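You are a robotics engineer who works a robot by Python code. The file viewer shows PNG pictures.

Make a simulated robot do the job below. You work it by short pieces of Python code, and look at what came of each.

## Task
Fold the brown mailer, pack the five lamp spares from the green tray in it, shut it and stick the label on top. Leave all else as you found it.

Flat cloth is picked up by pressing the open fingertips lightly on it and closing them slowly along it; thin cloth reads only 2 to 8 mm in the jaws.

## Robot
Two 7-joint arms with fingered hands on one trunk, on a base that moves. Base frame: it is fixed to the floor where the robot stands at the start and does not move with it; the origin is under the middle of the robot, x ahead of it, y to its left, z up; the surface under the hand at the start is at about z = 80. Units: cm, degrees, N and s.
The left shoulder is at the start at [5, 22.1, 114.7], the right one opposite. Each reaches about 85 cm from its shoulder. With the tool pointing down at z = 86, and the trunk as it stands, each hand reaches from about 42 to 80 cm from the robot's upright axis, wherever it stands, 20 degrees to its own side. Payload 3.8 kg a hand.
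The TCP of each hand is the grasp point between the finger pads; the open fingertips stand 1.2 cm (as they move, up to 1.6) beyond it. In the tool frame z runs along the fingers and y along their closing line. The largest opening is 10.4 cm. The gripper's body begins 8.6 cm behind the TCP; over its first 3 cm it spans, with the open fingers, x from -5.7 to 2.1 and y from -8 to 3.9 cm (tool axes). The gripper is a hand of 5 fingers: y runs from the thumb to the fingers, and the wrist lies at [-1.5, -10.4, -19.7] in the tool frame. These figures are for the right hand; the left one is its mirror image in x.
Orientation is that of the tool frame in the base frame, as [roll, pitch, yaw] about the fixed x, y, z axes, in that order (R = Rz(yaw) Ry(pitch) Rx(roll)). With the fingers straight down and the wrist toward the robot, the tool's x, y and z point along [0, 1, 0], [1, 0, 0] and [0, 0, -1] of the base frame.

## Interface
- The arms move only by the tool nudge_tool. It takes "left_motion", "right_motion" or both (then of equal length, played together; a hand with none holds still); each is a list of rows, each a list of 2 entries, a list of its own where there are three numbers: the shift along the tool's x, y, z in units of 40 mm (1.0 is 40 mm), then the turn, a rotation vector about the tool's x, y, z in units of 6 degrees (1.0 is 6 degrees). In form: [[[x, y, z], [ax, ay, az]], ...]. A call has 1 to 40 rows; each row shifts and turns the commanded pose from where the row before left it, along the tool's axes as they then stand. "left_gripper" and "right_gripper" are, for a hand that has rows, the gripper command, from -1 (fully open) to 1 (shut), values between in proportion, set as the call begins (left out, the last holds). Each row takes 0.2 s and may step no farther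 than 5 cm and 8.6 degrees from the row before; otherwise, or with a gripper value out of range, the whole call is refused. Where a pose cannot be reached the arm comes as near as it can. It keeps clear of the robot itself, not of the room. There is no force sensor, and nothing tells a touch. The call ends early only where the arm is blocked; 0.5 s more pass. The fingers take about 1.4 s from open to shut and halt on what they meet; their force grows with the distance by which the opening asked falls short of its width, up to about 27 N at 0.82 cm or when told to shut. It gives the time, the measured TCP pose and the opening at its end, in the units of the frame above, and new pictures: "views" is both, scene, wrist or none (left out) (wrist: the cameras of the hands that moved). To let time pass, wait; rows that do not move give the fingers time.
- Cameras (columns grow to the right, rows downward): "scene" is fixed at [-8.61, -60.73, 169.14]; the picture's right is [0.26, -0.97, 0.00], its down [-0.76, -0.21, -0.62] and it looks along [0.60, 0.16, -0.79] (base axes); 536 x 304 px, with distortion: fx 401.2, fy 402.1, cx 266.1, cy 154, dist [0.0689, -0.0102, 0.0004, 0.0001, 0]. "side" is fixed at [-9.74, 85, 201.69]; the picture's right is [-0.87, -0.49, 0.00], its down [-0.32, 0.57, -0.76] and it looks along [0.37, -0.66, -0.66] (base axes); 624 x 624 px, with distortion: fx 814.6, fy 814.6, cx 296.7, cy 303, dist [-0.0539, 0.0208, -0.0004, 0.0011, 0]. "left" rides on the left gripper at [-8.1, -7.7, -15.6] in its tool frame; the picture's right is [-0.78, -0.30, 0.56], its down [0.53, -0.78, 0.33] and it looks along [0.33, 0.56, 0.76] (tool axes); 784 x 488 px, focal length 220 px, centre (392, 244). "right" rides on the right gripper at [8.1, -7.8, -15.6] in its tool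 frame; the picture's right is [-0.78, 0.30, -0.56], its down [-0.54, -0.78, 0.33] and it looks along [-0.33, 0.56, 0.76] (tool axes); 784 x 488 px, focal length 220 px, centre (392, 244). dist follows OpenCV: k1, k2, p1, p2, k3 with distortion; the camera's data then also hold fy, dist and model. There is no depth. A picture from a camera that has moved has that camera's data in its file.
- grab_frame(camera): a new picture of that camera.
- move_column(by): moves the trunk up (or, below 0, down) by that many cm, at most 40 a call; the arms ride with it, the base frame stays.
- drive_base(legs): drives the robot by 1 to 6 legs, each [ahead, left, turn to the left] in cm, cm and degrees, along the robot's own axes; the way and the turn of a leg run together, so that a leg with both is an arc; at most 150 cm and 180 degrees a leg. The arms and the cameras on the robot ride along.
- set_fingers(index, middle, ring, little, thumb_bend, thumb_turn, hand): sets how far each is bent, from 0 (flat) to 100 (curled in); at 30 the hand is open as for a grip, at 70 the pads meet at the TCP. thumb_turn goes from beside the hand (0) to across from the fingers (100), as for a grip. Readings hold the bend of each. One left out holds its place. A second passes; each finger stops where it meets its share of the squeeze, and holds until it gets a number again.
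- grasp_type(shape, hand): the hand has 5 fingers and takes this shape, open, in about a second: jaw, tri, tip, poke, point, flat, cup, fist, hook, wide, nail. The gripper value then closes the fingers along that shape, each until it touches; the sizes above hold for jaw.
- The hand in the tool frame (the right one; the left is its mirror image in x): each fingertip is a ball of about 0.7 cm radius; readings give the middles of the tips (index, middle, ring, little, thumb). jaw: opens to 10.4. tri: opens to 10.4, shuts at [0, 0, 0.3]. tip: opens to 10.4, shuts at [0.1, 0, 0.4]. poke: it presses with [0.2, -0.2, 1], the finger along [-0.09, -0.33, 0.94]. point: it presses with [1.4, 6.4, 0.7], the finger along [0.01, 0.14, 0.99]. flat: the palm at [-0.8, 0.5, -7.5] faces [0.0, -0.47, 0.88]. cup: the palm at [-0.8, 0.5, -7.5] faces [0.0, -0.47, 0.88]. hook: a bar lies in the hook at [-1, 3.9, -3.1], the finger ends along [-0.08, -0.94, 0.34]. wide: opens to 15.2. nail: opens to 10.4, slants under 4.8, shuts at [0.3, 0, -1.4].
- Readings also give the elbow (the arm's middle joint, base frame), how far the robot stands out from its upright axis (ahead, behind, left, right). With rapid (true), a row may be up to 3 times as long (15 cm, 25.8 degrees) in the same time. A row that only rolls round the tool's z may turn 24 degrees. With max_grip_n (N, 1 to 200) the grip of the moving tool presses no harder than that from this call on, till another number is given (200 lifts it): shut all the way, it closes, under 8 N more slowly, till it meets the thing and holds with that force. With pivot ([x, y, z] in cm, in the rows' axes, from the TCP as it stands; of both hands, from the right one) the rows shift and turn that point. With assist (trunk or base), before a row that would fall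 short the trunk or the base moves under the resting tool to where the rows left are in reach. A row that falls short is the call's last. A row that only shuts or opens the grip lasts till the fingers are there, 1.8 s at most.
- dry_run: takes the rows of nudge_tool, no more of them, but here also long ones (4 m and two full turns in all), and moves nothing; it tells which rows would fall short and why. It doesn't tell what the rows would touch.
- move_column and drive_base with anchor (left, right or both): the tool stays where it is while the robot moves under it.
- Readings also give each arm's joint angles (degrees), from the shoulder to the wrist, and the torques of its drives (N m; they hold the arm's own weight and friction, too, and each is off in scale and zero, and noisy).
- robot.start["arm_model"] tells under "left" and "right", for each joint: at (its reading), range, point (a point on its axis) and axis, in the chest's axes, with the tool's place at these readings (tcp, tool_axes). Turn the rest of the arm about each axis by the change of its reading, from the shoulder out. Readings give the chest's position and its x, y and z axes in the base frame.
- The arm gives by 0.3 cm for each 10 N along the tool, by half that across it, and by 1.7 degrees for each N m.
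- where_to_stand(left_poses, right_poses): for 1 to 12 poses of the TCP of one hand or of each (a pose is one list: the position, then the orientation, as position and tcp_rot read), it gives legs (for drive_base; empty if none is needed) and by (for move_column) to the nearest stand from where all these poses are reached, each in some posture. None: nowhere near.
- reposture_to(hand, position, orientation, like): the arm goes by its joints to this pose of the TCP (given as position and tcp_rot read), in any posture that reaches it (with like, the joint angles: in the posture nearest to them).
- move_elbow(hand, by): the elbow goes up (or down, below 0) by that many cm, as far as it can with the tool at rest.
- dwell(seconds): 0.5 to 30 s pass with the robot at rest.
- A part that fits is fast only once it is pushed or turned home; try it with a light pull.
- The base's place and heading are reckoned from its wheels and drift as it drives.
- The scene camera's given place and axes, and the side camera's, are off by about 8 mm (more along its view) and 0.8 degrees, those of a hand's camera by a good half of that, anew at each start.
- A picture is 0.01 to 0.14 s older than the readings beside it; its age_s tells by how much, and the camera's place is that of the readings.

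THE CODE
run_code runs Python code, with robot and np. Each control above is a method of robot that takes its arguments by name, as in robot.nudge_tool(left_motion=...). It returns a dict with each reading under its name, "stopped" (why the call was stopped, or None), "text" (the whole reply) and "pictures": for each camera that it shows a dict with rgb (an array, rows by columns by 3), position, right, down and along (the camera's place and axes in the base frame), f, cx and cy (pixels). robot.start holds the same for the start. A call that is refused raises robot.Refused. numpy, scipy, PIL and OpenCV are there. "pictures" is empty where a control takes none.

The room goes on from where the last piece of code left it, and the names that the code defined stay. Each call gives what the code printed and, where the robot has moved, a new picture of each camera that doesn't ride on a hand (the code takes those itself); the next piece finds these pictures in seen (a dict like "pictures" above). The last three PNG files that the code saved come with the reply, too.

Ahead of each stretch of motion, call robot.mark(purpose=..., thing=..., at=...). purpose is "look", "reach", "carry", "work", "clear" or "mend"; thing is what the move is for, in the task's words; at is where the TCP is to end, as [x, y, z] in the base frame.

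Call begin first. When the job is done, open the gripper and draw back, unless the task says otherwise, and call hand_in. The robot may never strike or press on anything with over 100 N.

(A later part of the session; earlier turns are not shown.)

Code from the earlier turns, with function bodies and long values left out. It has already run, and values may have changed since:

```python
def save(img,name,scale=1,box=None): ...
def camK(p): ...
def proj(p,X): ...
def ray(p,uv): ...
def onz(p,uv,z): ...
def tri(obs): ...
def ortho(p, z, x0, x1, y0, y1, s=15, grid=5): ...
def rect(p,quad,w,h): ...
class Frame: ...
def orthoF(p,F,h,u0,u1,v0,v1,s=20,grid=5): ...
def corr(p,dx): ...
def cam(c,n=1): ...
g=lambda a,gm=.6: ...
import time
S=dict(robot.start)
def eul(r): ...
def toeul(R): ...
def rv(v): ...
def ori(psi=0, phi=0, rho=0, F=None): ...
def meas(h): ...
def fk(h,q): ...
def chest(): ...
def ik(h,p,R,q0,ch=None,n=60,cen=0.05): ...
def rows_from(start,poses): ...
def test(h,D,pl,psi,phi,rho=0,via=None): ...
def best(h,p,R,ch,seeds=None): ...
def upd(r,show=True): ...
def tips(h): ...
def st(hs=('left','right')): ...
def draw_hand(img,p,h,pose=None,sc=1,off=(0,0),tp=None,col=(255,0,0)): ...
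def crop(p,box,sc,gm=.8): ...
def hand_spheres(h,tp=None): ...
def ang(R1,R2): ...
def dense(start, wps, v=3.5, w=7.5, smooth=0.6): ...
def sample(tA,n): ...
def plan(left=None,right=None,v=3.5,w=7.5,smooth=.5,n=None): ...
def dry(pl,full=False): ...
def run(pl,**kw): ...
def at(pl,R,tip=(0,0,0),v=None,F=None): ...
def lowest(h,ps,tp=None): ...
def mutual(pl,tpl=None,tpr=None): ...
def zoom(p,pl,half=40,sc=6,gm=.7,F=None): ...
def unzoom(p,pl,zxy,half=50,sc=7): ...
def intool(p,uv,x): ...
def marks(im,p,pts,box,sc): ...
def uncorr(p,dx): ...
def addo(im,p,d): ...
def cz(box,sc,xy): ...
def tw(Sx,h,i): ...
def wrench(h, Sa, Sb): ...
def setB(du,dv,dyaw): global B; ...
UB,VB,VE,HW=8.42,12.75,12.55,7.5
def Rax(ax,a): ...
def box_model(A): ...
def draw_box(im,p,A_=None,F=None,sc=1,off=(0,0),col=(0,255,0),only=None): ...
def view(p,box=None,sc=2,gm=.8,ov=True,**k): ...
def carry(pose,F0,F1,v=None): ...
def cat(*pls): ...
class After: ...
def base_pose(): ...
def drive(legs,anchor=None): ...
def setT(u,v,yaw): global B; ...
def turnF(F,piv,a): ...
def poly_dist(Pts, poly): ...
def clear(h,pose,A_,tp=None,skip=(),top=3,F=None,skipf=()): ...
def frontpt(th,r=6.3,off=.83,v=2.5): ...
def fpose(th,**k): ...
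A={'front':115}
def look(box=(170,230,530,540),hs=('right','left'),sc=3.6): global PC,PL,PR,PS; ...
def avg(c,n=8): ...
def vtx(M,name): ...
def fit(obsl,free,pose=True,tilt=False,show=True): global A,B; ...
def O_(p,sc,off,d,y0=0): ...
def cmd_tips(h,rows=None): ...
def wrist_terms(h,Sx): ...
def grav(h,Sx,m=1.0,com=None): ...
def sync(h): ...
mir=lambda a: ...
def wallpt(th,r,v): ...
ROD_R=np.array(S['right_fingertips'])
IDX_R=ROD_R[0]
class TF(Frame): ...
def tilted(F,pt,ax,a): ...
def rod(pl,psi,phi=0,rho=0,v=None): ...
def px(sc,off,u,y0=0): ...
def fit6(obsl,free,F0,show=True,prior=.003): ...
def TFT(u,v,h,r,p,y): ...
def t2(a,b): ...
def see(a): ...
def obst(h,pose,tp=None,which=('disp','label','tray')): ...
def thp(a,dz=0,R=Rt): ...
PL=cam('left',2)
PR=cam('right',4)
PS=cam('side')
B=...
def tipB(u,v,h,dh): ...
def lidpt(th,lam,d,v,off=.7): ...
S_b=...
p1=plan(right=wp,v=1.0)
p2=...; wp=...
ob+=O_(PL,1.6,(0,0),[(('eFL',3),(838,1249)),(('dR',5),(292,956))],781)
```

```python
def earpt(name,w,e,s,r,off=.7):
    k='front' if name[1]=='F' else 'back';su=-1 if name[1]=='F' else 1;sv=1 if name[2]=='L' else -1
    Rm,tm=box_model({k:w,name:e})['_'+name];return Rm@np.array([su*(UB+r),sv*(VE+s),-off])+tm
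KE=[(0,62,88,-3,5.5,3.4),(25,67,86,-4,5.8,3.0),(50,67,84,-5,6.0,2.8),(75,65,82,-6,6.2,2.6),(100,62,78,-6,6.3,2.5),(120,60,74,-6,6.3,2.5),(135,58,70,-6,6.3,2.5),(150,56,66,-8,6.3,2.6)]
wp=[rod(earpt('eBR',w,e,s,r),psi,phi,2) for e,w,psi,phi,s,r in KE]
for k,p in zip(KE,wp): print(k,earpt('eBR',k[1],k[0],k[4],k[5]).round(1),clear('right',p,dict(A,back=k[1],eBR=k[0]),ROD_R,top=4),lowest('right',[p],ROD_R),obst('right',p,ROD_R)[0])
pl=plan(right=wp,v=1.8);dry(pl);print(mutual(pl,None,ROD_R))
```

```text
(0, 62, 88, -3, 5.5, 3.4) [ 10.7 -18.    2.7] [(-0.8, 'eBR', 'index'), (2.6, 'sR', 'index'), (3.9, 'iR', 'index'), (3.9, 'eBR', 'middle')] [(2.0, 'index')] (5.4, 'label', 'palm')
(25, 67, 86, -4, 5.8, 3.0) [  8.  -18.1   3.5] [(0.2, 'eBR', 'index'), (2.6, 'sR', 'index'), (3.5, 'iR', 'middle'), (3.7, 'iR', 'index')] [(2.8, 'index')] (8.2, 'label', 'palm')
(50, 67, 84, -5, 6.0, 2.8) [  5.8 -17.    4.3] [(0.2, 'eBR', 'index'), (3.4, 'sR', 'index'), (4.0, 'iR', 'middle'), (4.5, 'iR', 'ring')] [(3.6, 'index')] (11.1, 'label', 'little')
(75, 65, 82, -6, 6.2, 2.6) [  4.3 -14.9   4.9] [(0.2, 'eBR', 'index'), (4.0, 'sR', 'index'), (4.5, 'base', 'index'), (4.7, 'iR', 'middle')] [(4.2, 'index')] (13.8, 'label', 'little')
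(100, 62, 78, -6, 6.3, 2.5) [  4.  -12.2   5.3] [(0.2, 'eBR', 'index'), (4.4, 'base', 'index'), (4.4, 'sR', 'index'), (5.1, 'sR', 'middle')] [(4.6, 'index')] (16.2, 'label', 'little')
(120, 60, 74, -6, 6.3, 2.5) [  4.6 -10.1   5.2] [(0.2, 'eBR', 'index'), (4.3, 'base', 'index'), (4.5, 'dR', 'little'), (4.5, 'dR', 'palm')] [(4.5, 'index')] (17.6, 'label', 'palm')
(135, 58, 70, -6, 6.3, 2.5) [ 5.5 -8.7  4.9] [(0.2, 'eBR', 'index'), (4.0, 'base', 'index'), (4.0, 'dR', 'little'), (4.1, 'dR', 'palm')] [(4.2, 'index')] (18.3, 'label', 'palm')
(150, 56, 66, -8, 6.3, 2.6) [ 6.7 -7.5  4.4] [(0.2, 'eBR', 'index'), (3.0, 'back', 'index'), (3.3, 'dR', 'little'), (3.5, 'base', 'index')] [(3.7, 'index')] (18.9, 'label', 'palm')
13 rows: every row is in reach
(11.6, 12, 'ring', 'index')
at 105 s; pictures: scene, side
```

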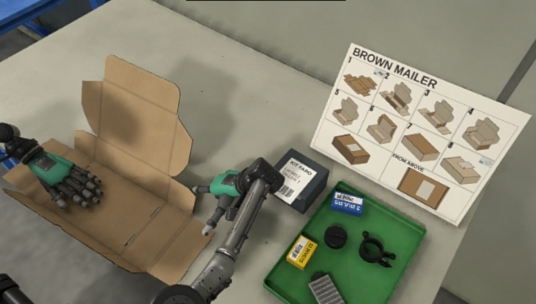

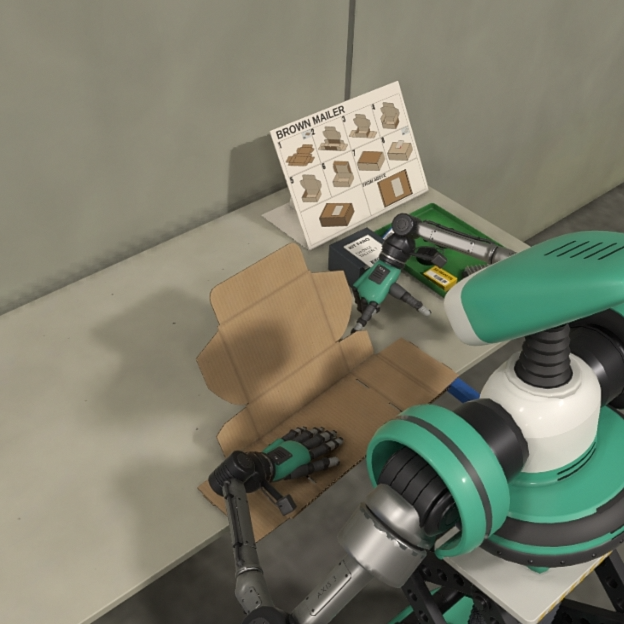

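```python
KE=[(10,64,88,-3,5.6,3.3),(30,67,87,-4,5.8,3.0),(50,67,86,-5,6.0,2.8),(75,65,85,-6,6.2,2.6),(100,62,83,-6,6.3,2.5),(120,61,81,-6,6.3,2.5),(135,60,80,-6,6.3,2.5)]
wp=[rod(earpt('eBR',w,e,s,r,.6),psi,phi,2) for e,w,psi,phi,s,r in KE]
pl=plan(right=wp,v=1.8)
if dry(pl):
    robot.mark(purpose='work',thing="mailer's right back ear: fold it in",at=pl['right'][-1][0].tolist())
    S_b=dict(S);run(pl);st(('right',));A.update(back=60,eBR=135);look()
```

```text
12 rows: every row is in reach
TEXT: right joints allow a turn about the tool's z of: [190.0, -140.0]
right tcp [  4.8  -18.51   3.23] err [ 0.06 -0.06  0.03] rot err [-0.19  0.05 -0.06] gap 14.6 bend [1.0, 95.0, 95.0, 96.0, 34.0, 1.0]
   tips [[4.85, -8.82, 4.47], [5.82, -19.33, 8.17], [7.25, -19.84, 8.79], [8.86, -20.22, 9.15], [-5.81, -18.3, 11.73]]
   q [64.4, 50.7, -65.2, 99.1, 92.1, -69.6, -45.0] elbow [-1.03, -45.48, 104.46]
at 108 s; pictures: scene, side, hc.png, side.png
```

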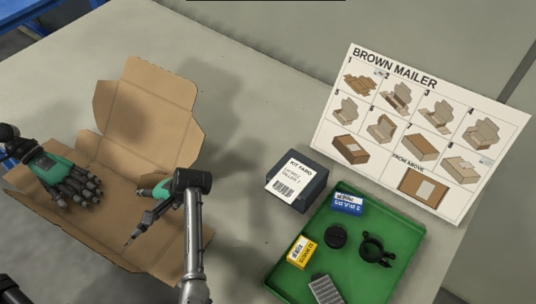

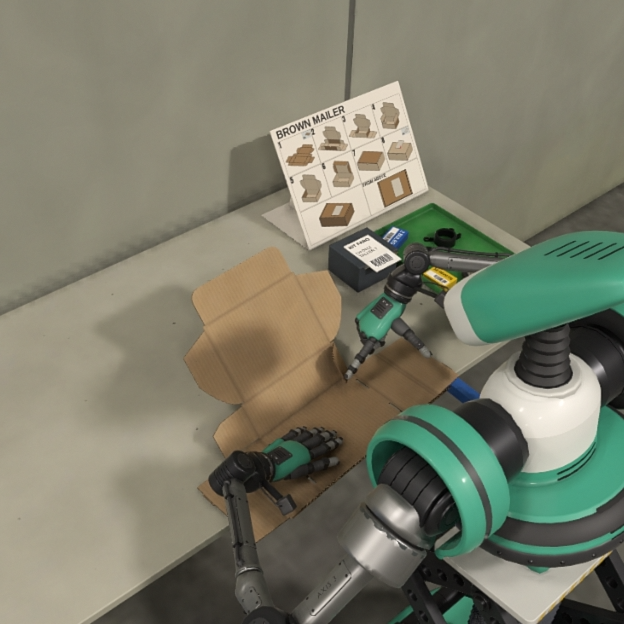

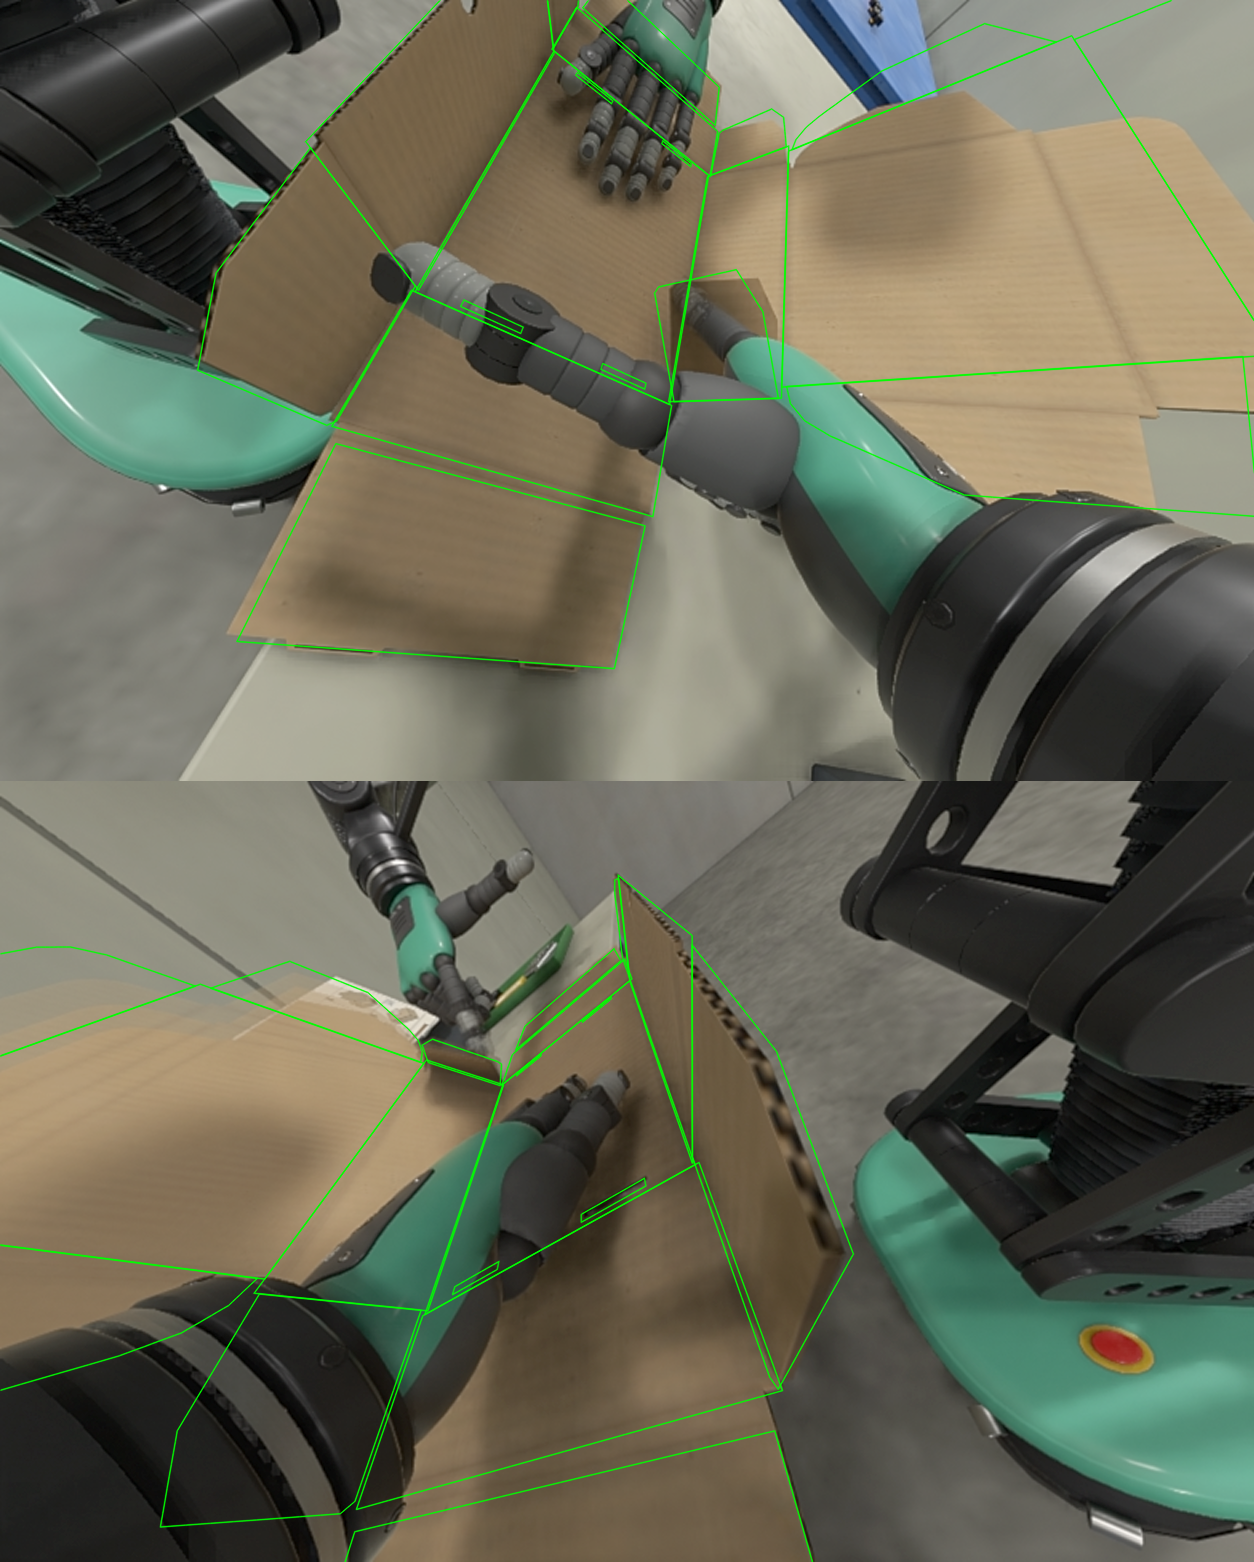

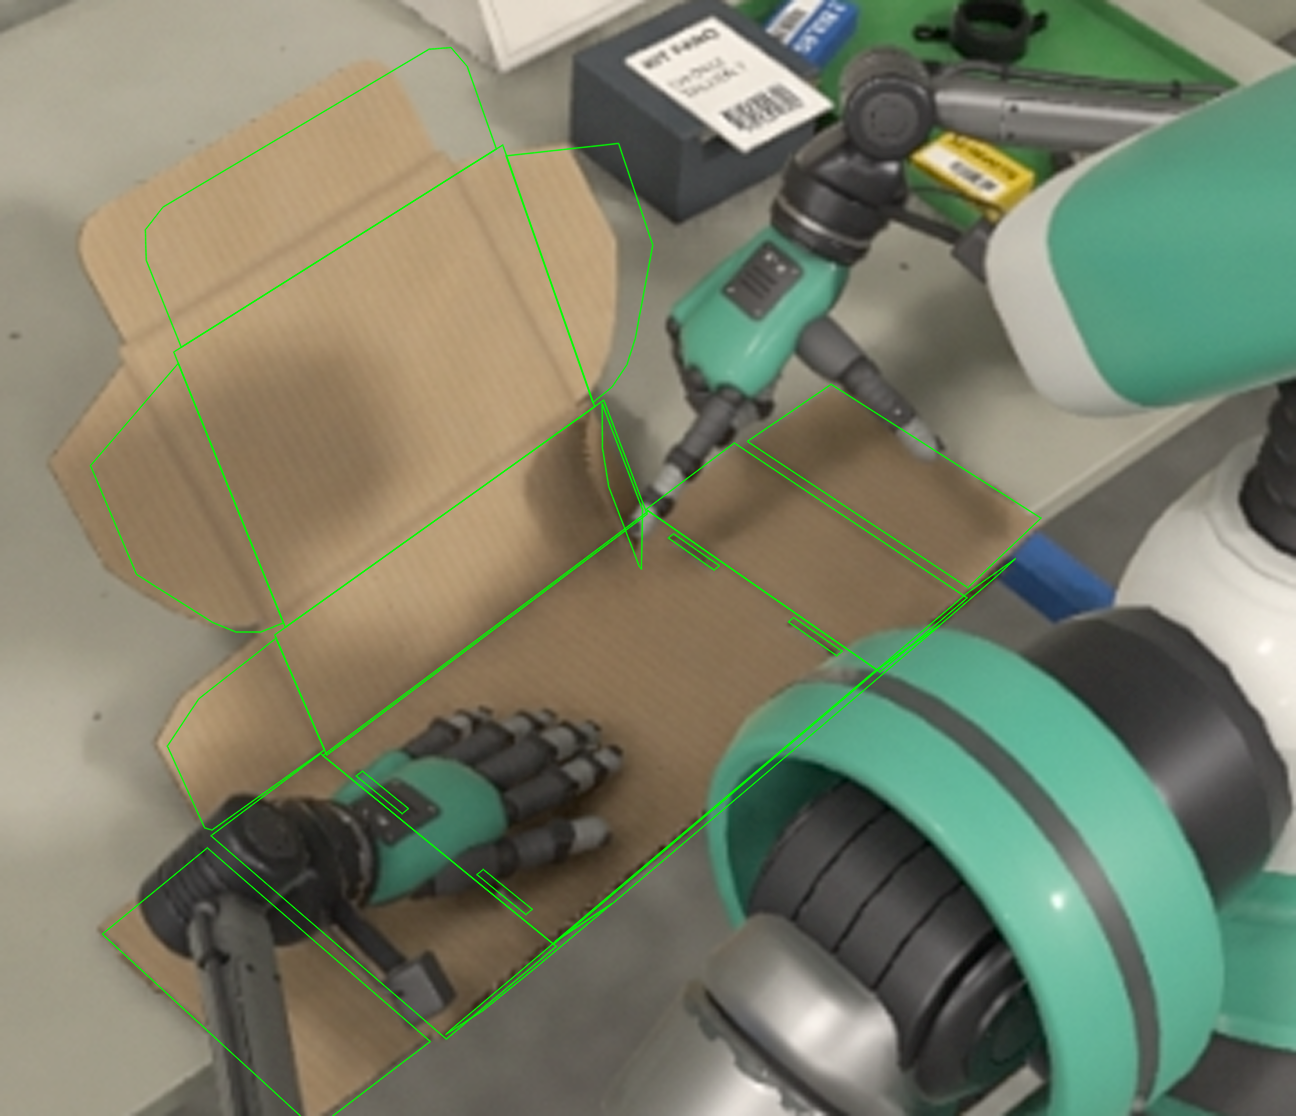

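```python
P1=cam('side');P2=cam('side');print(np.abs(P1['rgb'].astype(int)-PS['rgb']).max(),np.abs(P1['rgb'].astype(int)-P2['rgb']).max())
ob=O_(PS,3.6,(170,230),[(('dR',5),(570,146)),(('dL',5),(51,466)),(('dL',4),(105,565)),(('dL',6),(121,352)),(('eBL',3),(157,743))])
ob+=O_(PR,1.6,(0,0),[(('eBR',3),(760,279)),(('eBR',2),(672,285)),(('dL',5),(963,91))])
fit(ob,['back','lid','eBR'],pose=False)
look()
```

```text
5 5
box in T [-14.94   3.25   0.  ] yaw 5.31 {'front': 61.7, 'back': 48.8, 'lid': 0.7, 'dR': 15.7, 'dL': -3.1, 'eFL': 0.0, 'eFR': 0.0, 'eBR': 132.3, 'eBL': -2.6} resid [1.7 1.  2.1 3.8 0.5 1.8 1.  0.2]
at 108 s; pictures: hc.png, side.png
```

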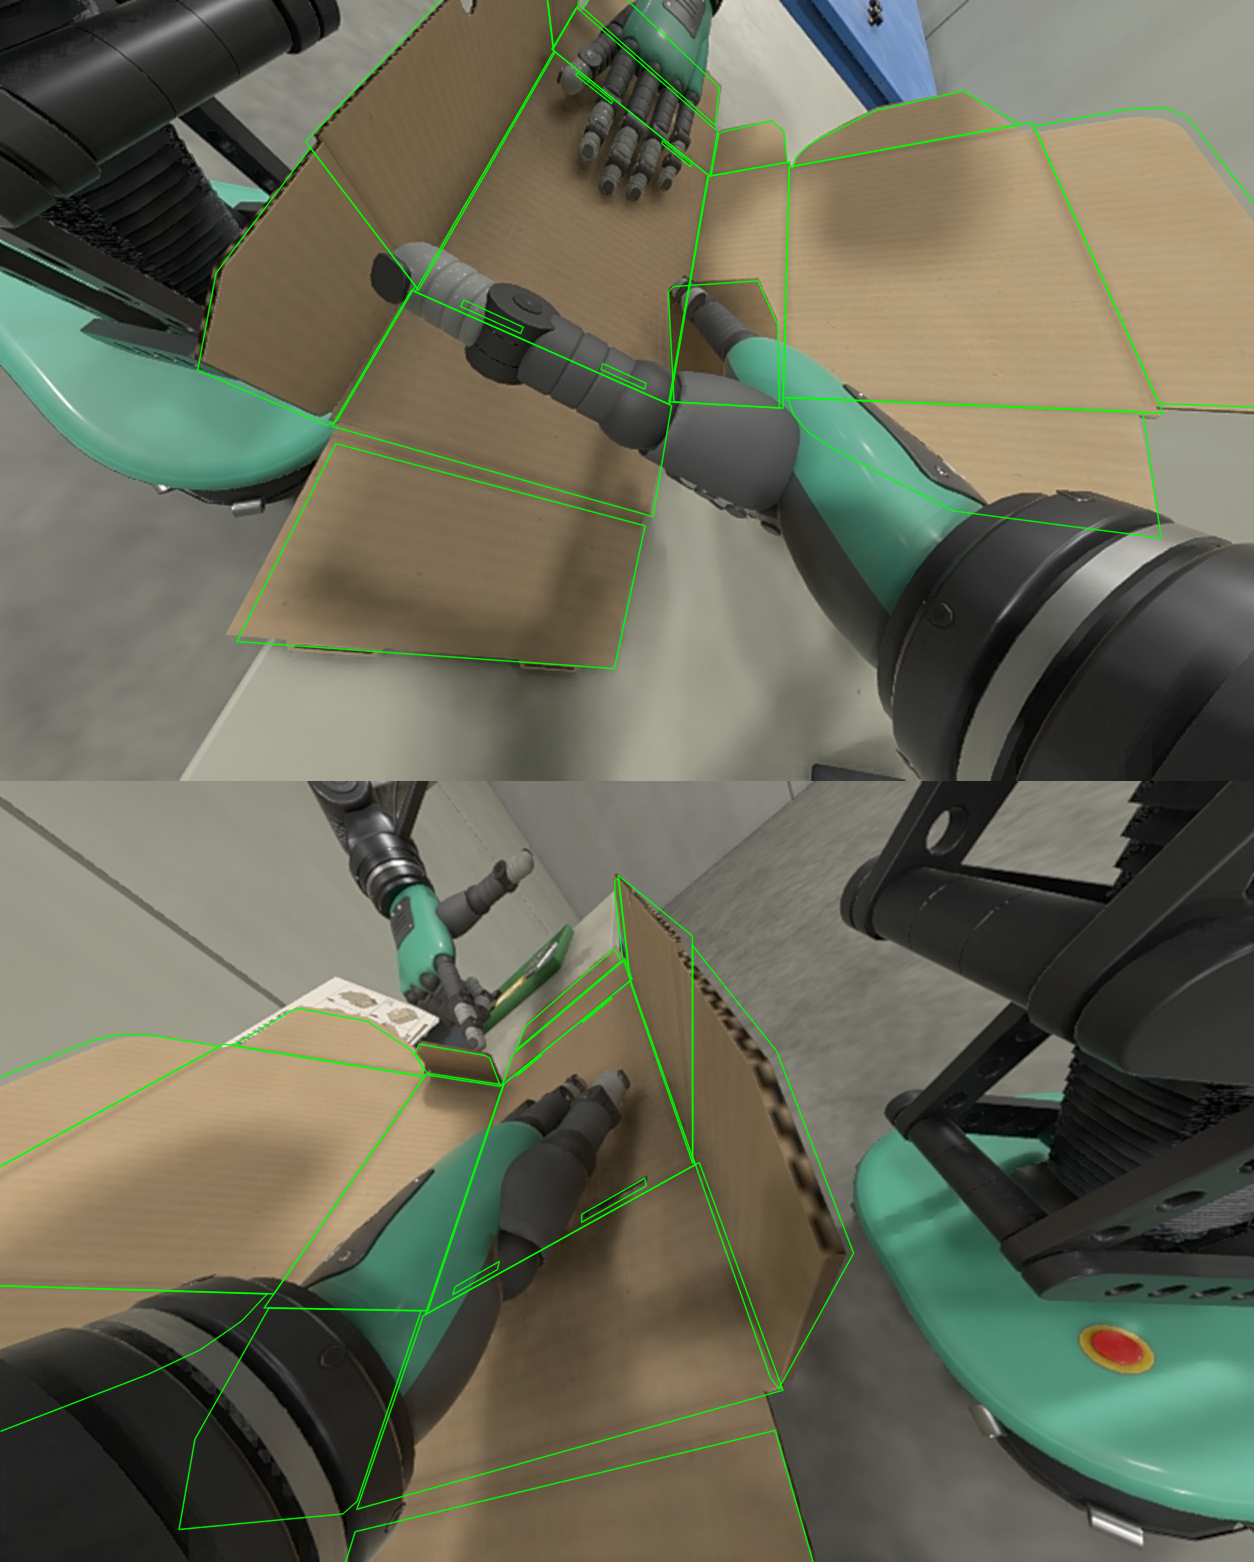

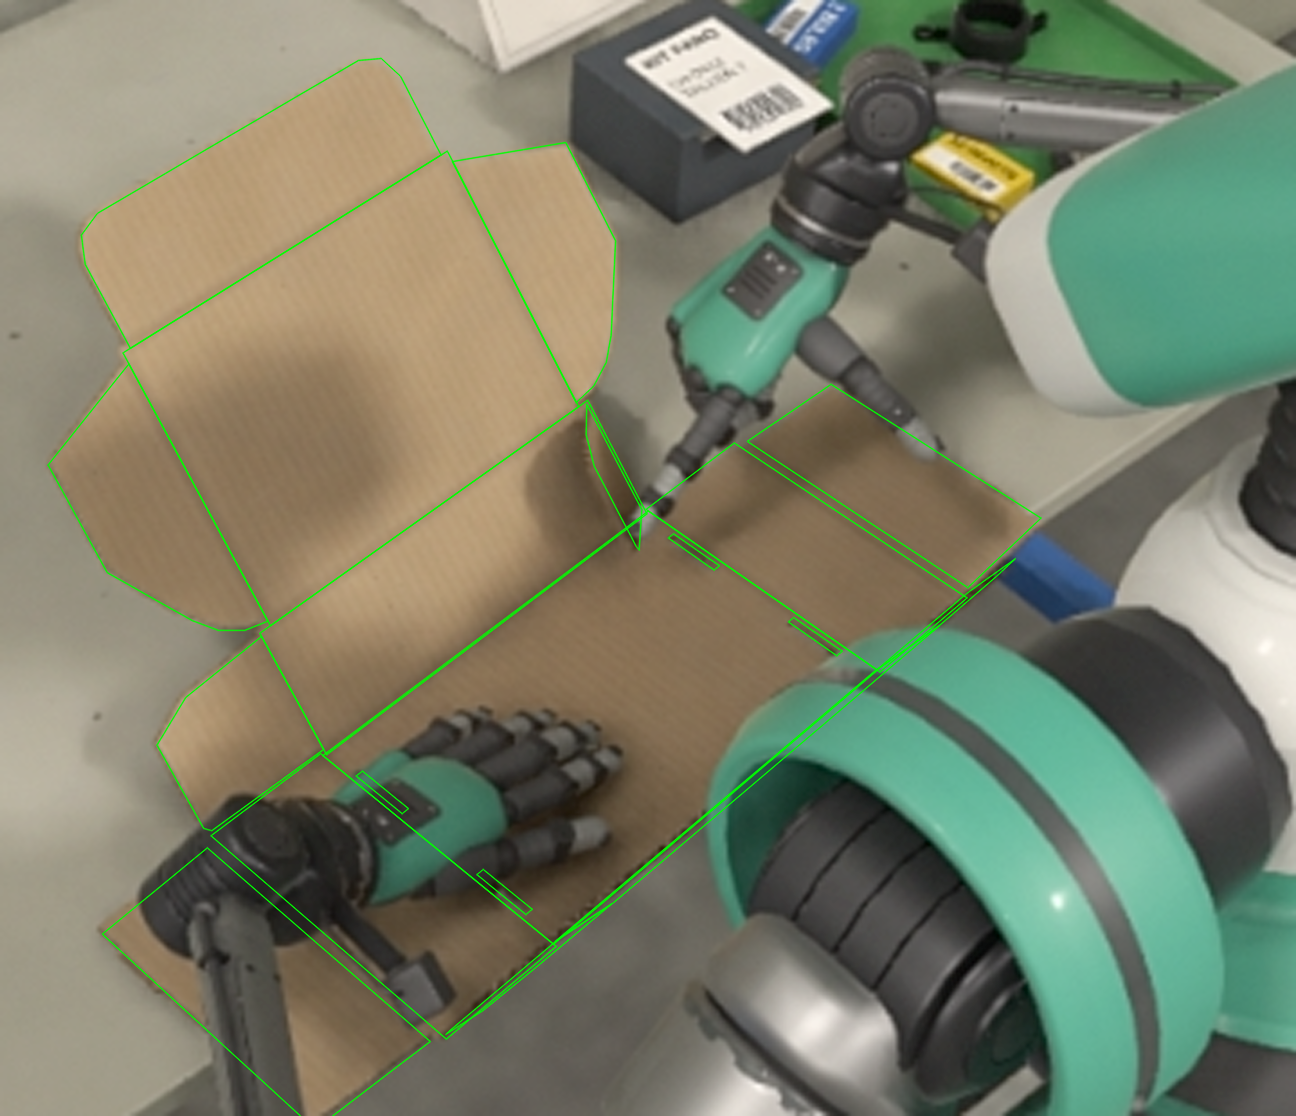

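```python
Rm,tm=box_model(A)['_eBR'];q=(B.l(tips('right')[0])-tm)@Rm;print('r,s,off',q[0]-UB,-q[1]-VE,q[2])
wp=[rod(earpt('eBR',48,145,6.5,1.6,.6),78,-7,2),rod(earpt('eBR',47,158,6.5,1.6,.6),74,-8,2)]
for e,p in zip((145,158),wp): print(B.l(p[0]+p[1]@IDX_R),clear('right',p,dict(A,back=48,eBR=e),ROD_R,top=4))
pl=plan(right=wp,v=1.0)
if dry(pl):
    robot.mark(purpose='work',thing="mailer's right back ear: crease it",at=pl['right'][-1][0].tolist())
    run(pl);st(('right',));A.update(back=47,eBR=158);look()
```

```text
r,s,off 0.9313215099011991 6.625030169241452 -0.8862225283612039
[ 6.29 -7.63  4.17] [(0.1, 'eBR', 'index'), (3.1, 'dR', 'little'), (3.2, 'base', 'index'), (3.4, 'dR', 'palm')]
[ 7.26 -6.79  3.37] [(0.1, 'eBR', 'index'), (2.2, 'back', 'index'), (2.4, 'dR', 'little'), (2.5, 'base', 'index')]
5 rows: every row is in reach
TEXT: right joints allow a turn about the tool's z of: [190.0, -140.0]
right tcp [  5.46 -16.57   2.16] err [-0.1  -0.   -0.02] rot err [ 0.11 -0.01 -0.3 ] gap 15.24 bend [0.0, 95.0, 95.0, 96.0, 34.0, 1.0]
   tips [[7.46, -6.47, 3.65], [6.43, -17.36, 7.12], [7.81, -18.01, 7.74], [9.37, -18.55, 8.11], [-4.98, -14.97, 10.71]]
   q [64.6, 47.8, -66.8, 99.0, 86.2, -67.4, -35.4] elbow [0.31, -44.92, 103.93]
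at 110 s; pictures: scene, side, hc.png, side.png
```

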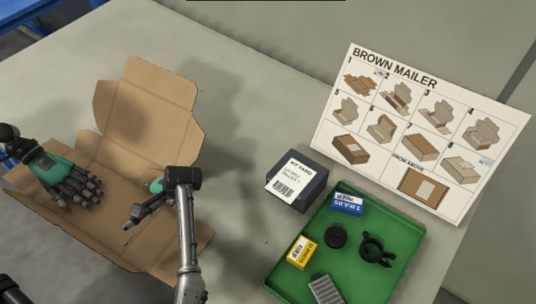

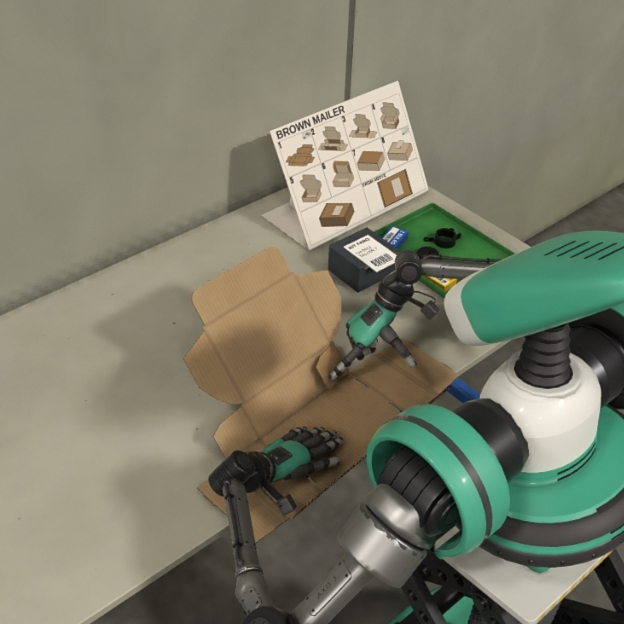

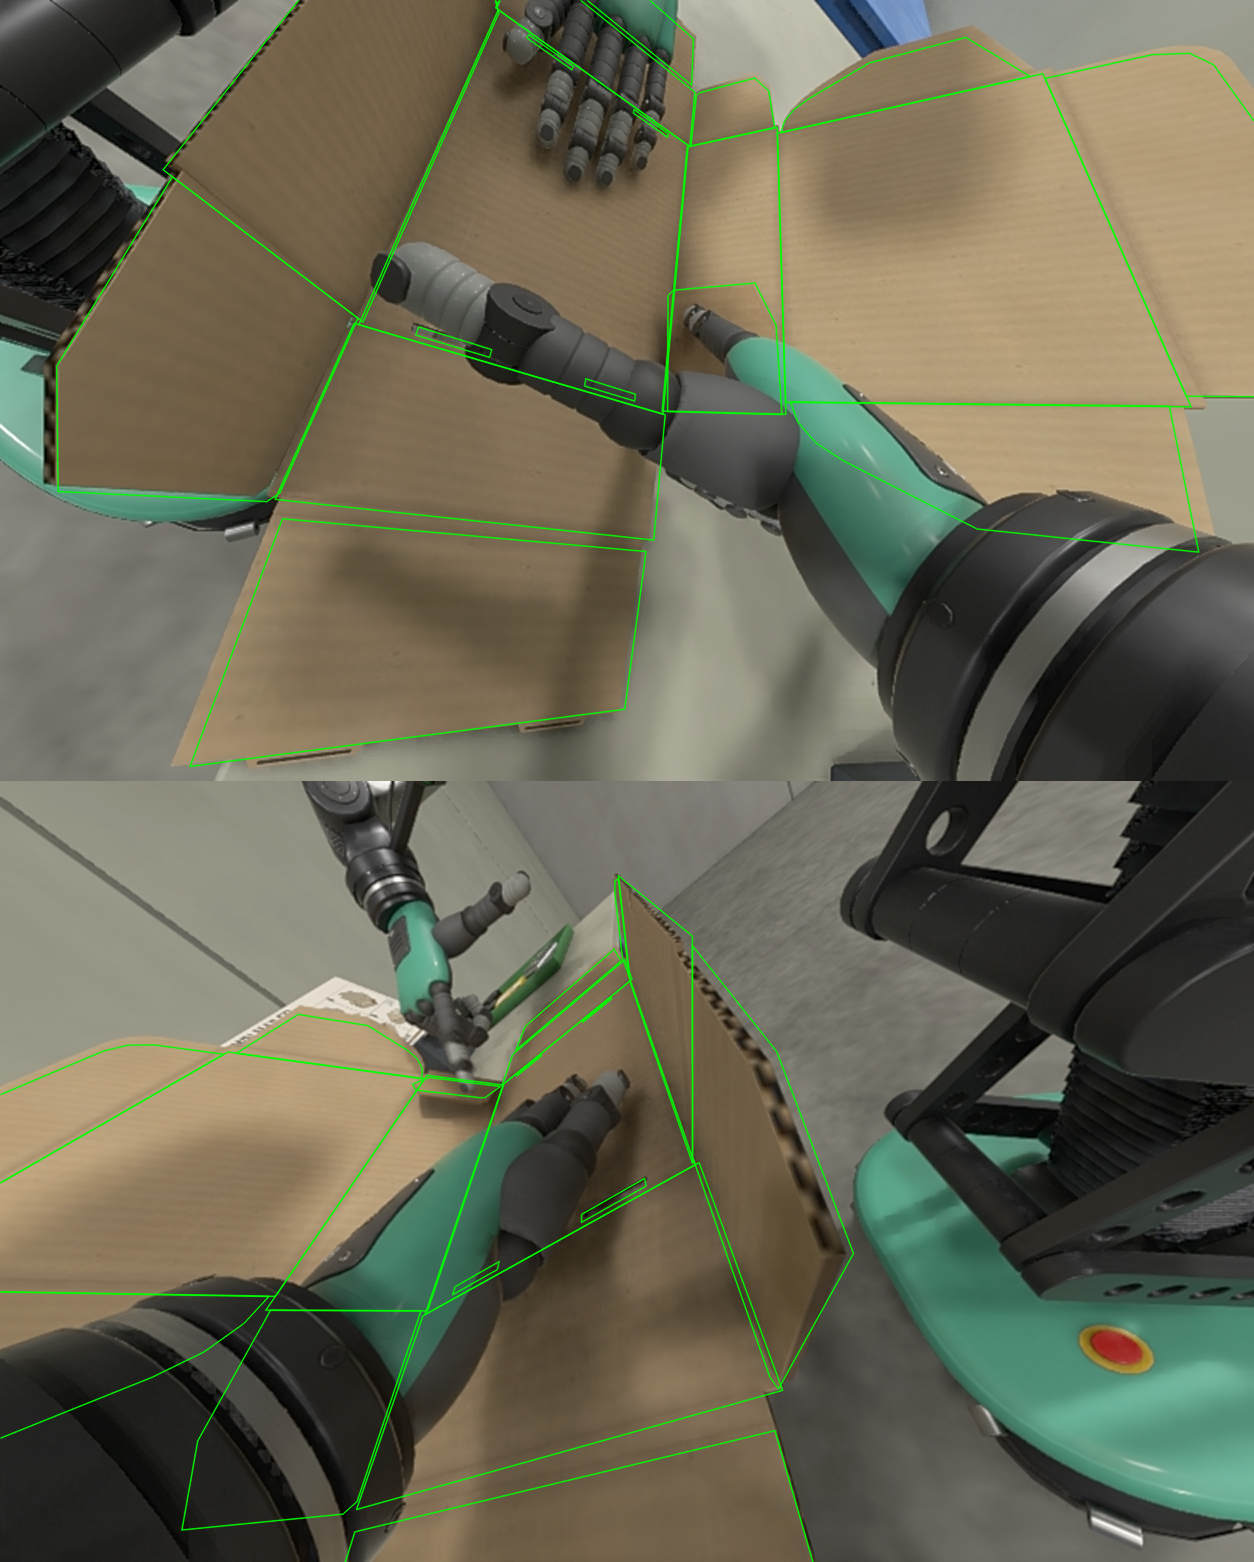

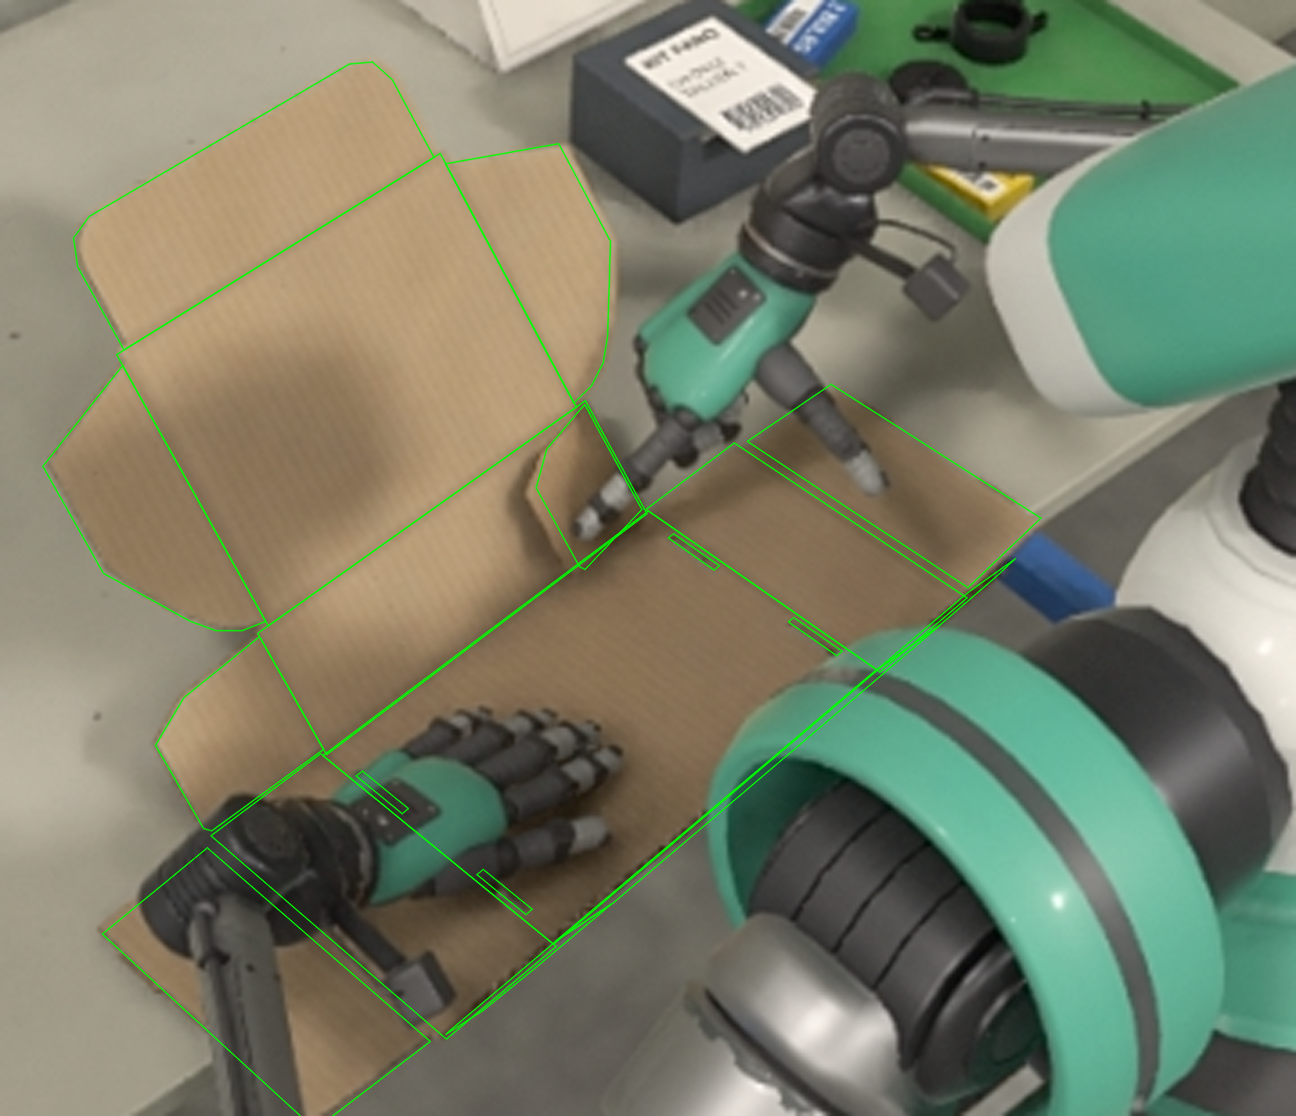

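```python
wp=[rod(earpt('eBR',50,125,6.3,1.8,.9),78,-6,2),rod((2.5,-15,5.2),84,-5,2),rod((-2,-20.5,5),88,-4,2),rod((-8,-22.6,4.2),90,-4,2),rod((-11.8,-21.6,3.4),90,-4,2),rod(earpt('eFR',62,0,6.0,3.0,1.6),90,-4,2)]
pl=plan(right=wp,v=3.0,smooth=.4)
for p in pl['right']: print(B.l(p[0]+p[1]@IDX_R).round(1),clear('right',p,dict(A,back=50,eBR=92),ROD_R,top=2))
if dry(pl):
    robot.mark(purpose='reach',thing="mailer's right front ear",at=pl['right'][-1][0].tolist())
    run(pl);st(('right',));A.update(back=50,eBR=95);time.sleep(1.5);look()
```

```text
[ 6.9 -7.4  3.7] [(-1.0, 'eBR', 'index'), (0.6, 'eBR', 'palm')]
[ 5.4 -9.5  4.9] [(-0.8, 'eBR', 'index'), (3.1, 'eBR', 'middle')]
[  4.  -12.1   5.2] [(-0.7, 'eBR', 'index'), (4.3, 'base', 'index')]
[  2.5 -14.8   5.2] [(1.9, 'eBR', 'index'), (4.3, 'sR', 'index')]
[  0.7 -17.2   5.1] [(4.2, 'sR', 'index'), (4.8, 'eBR', 'index')]
[ -1.3 -19.6   5. ] [(4.1, 'sR', 'index'), (4.3, 'iR', 'index')]
[ -3.7 -21.1   4.8] [(3.8, 'iR', 'index'), (3.9, 'sR', 'index')]
[ -6.5 -22.1   4.4] [(3.2, 'eFR', 'index'), (3.5, 'iR', 'index')]
[ -9.3 -22.2   3.9] [(1.2, 'eFR', 'index'), (3.2, 'iR', 'index')]
[-11.4 -21.2   3.2] [(0.7, 'eFR', 'index'), (3.1, 'iR', 'middle')]
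[-11.4 -19.1   2.2] [(0.2, 'eFR', 'index'), (2.1, 'iR', 'middle')]
[-11.3 -18.6   2. ] [(-0.0, 'eFR', 'index'), (1.8, 'iR', 'middle')]
12 rows: every row is in reach
TEXT: right joints allow a turn about the tool's z of: [70.0, -150.0]
right tcp [-10.35 -28.26   0.08] err [-0.09  0.06  0.01] rot err [ 0.1  -0.2   0.16] gap 15.0 bend [0.0, 95.0, 95.0, 96.0, 34.0, 1.0]
   tips [[-11.5, -18.5, 2.0], [-9.22, -29.08, 4.99], [-7.71, -29.36, 5.61], [-6.06, -29.46, 5.97], [-20.85, -30.27, 8.47]]
   q [47.3, 83.7, -62.8, 120.5, 106.8, -59.4, -70.9] elbow [-16.29, -48.04, 111.03]
at 113 s; pictures: scene, side, hc.png, side.png
```

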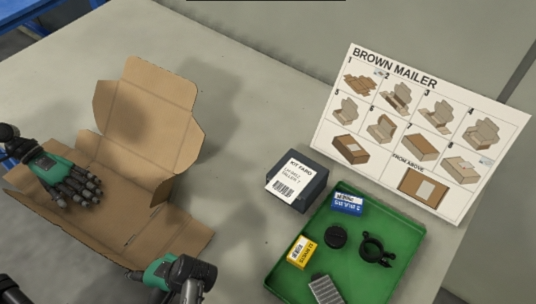

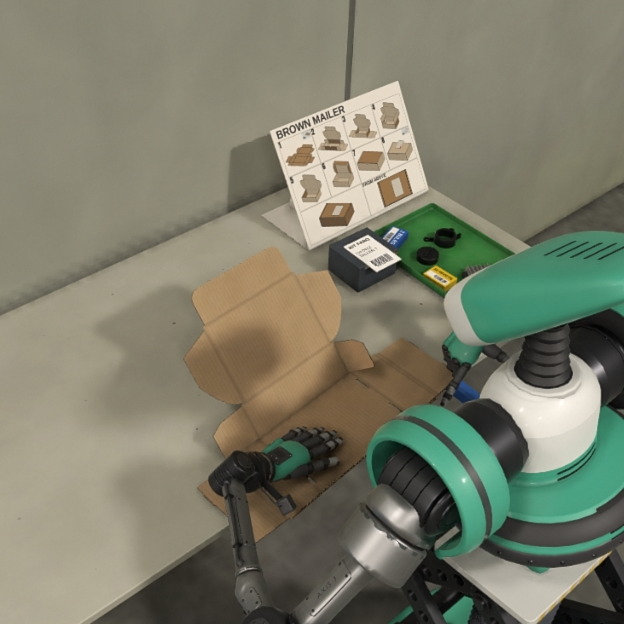

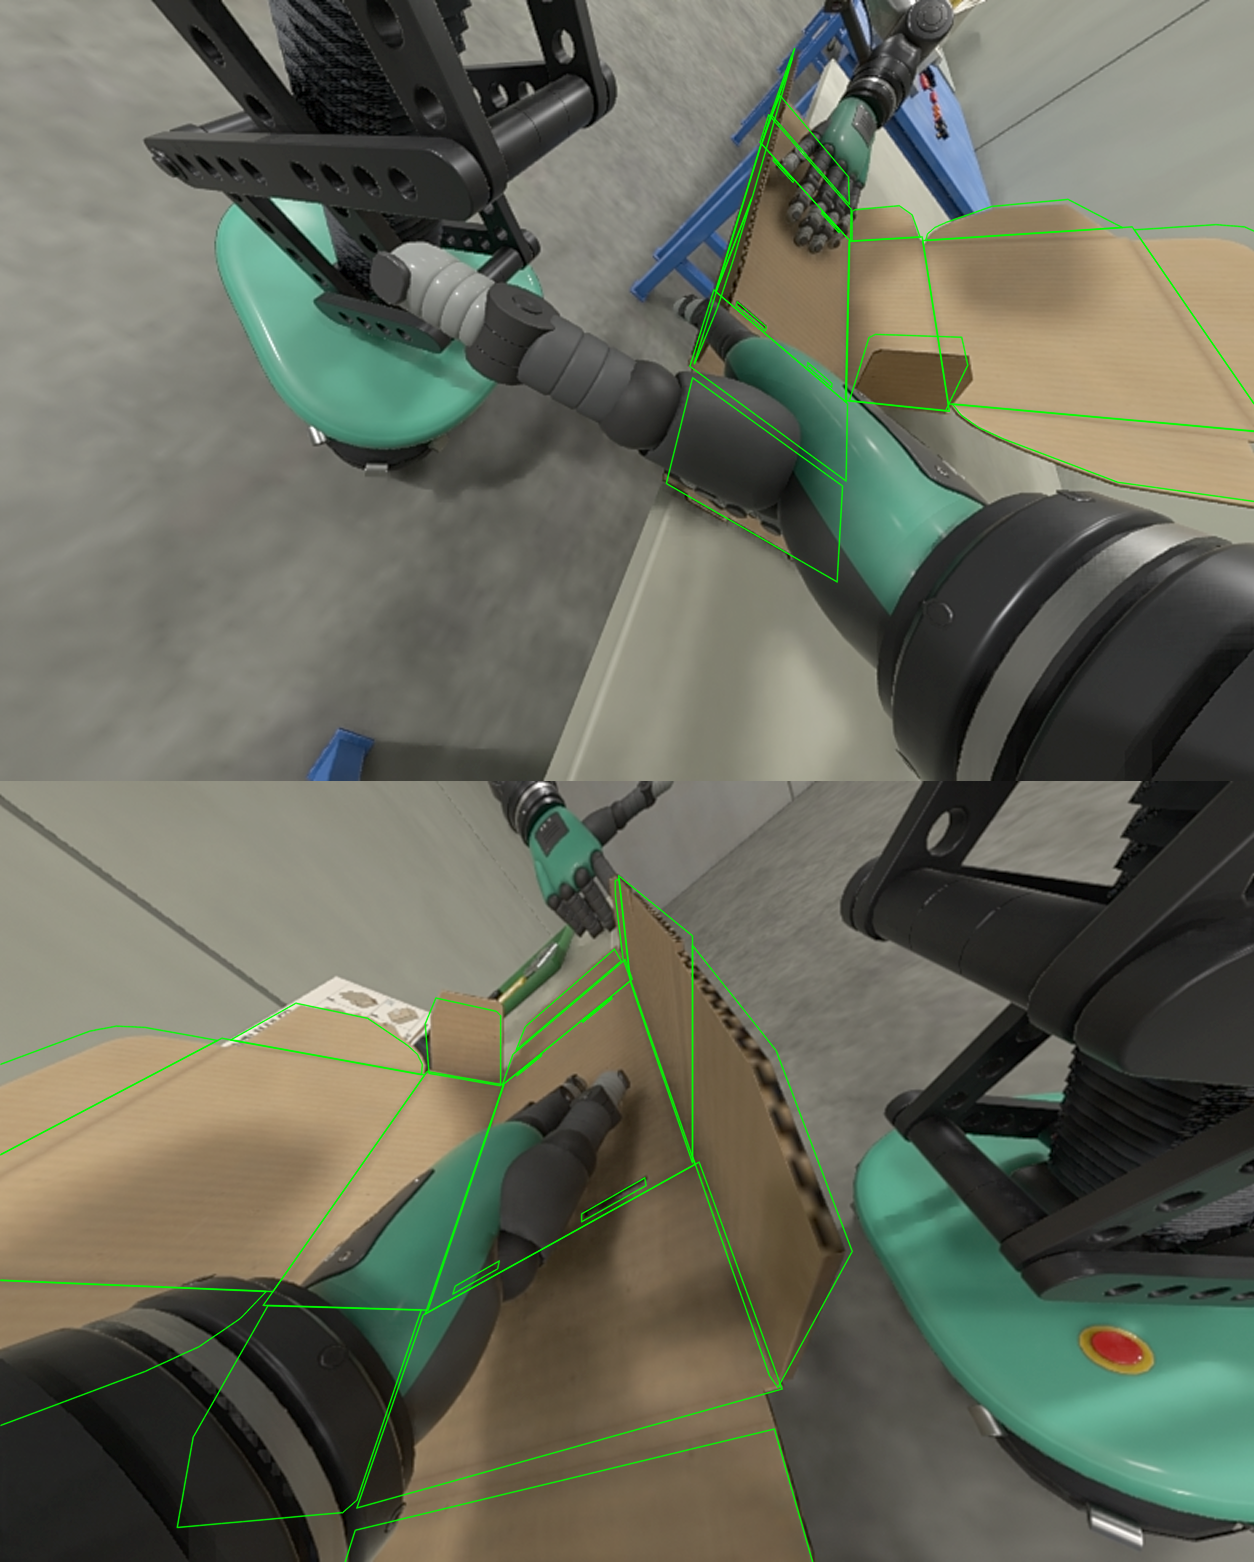

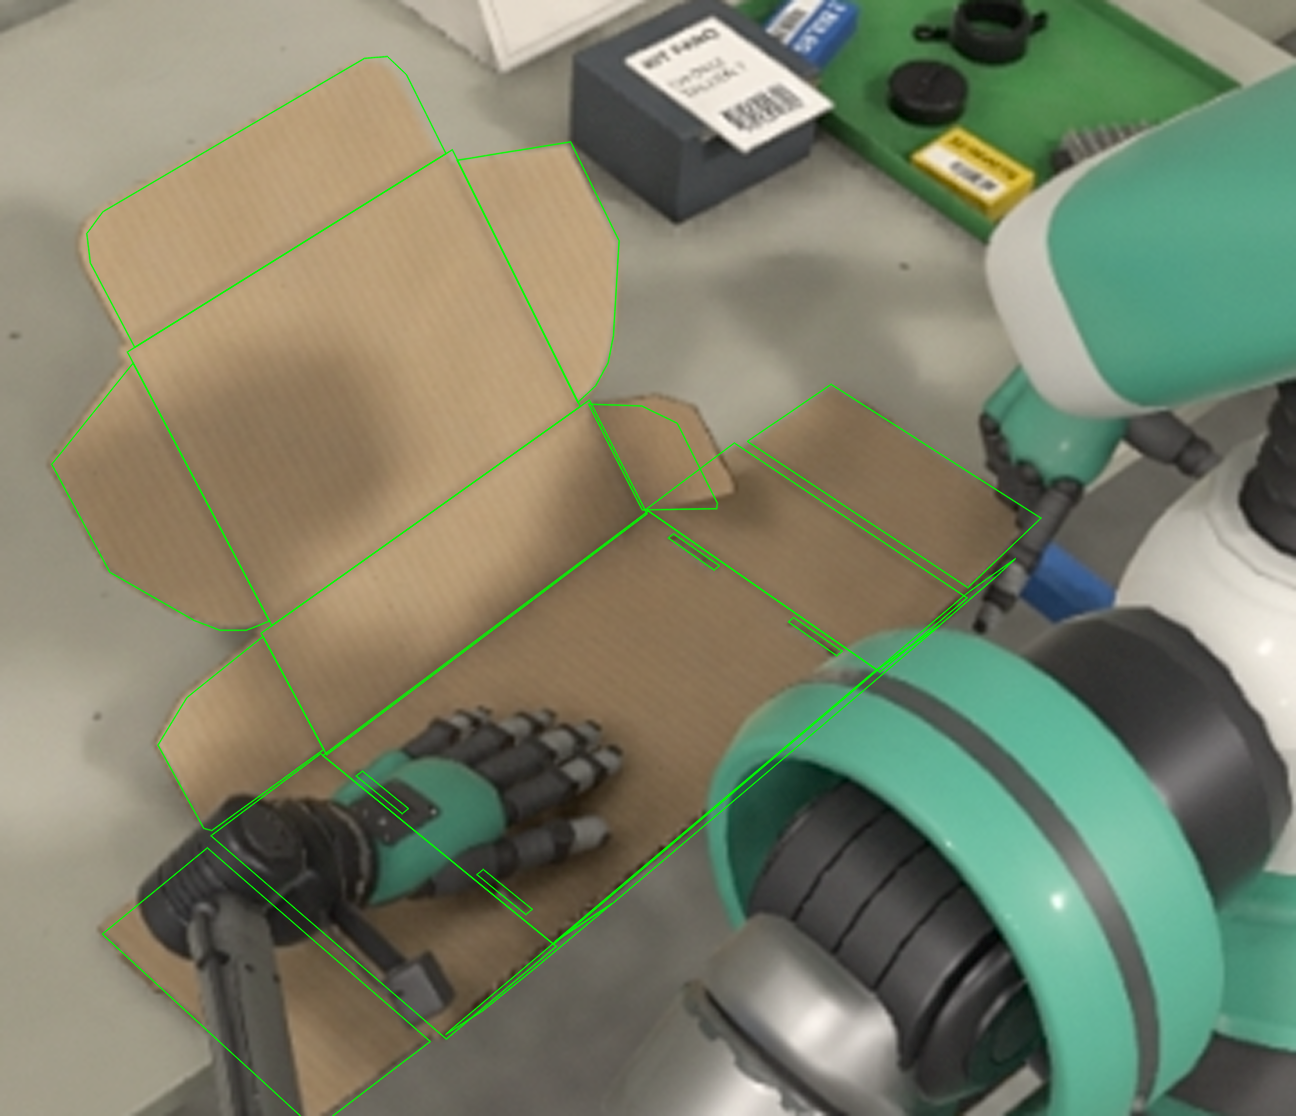

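```python
ob=O_(PS,3.6,(170,230),[(('dR',5),(570,146)),(('dL',5),(51,466)),(('eBL',3),(157,743)),(('eBR',3),(695,405)),(('eBR',2),(734,487))])
ob+=O_(PR,1.6,(0,0),[(('eBR',3),(966,355)),(('eBR',2),(877,350)),(('eBR',4),(972,376))])
fit(ob,['back','lid','eBR'],pose=False)
save(np.hstack([crop(PL,(230,100,330,200),8),crop(PR,(500,180,650,280),8)]),'z1.png')
```

```text
box in T [-14.94   3.25   0.  ] yaw 5.31 {'front': 61.7, 'back': 49.3, 'lid': 1.7, 'dR': 15.7, 'dL': -3.1, 'eFL': 0.0, 'eFR': 0.0, 'eBR': 83.5, 'eBL': -2.6} resid [1.2 0.6 0.5 0.6 0.4 0.2 0.2 1.2]
at 113 s; pictures: z1.png
```

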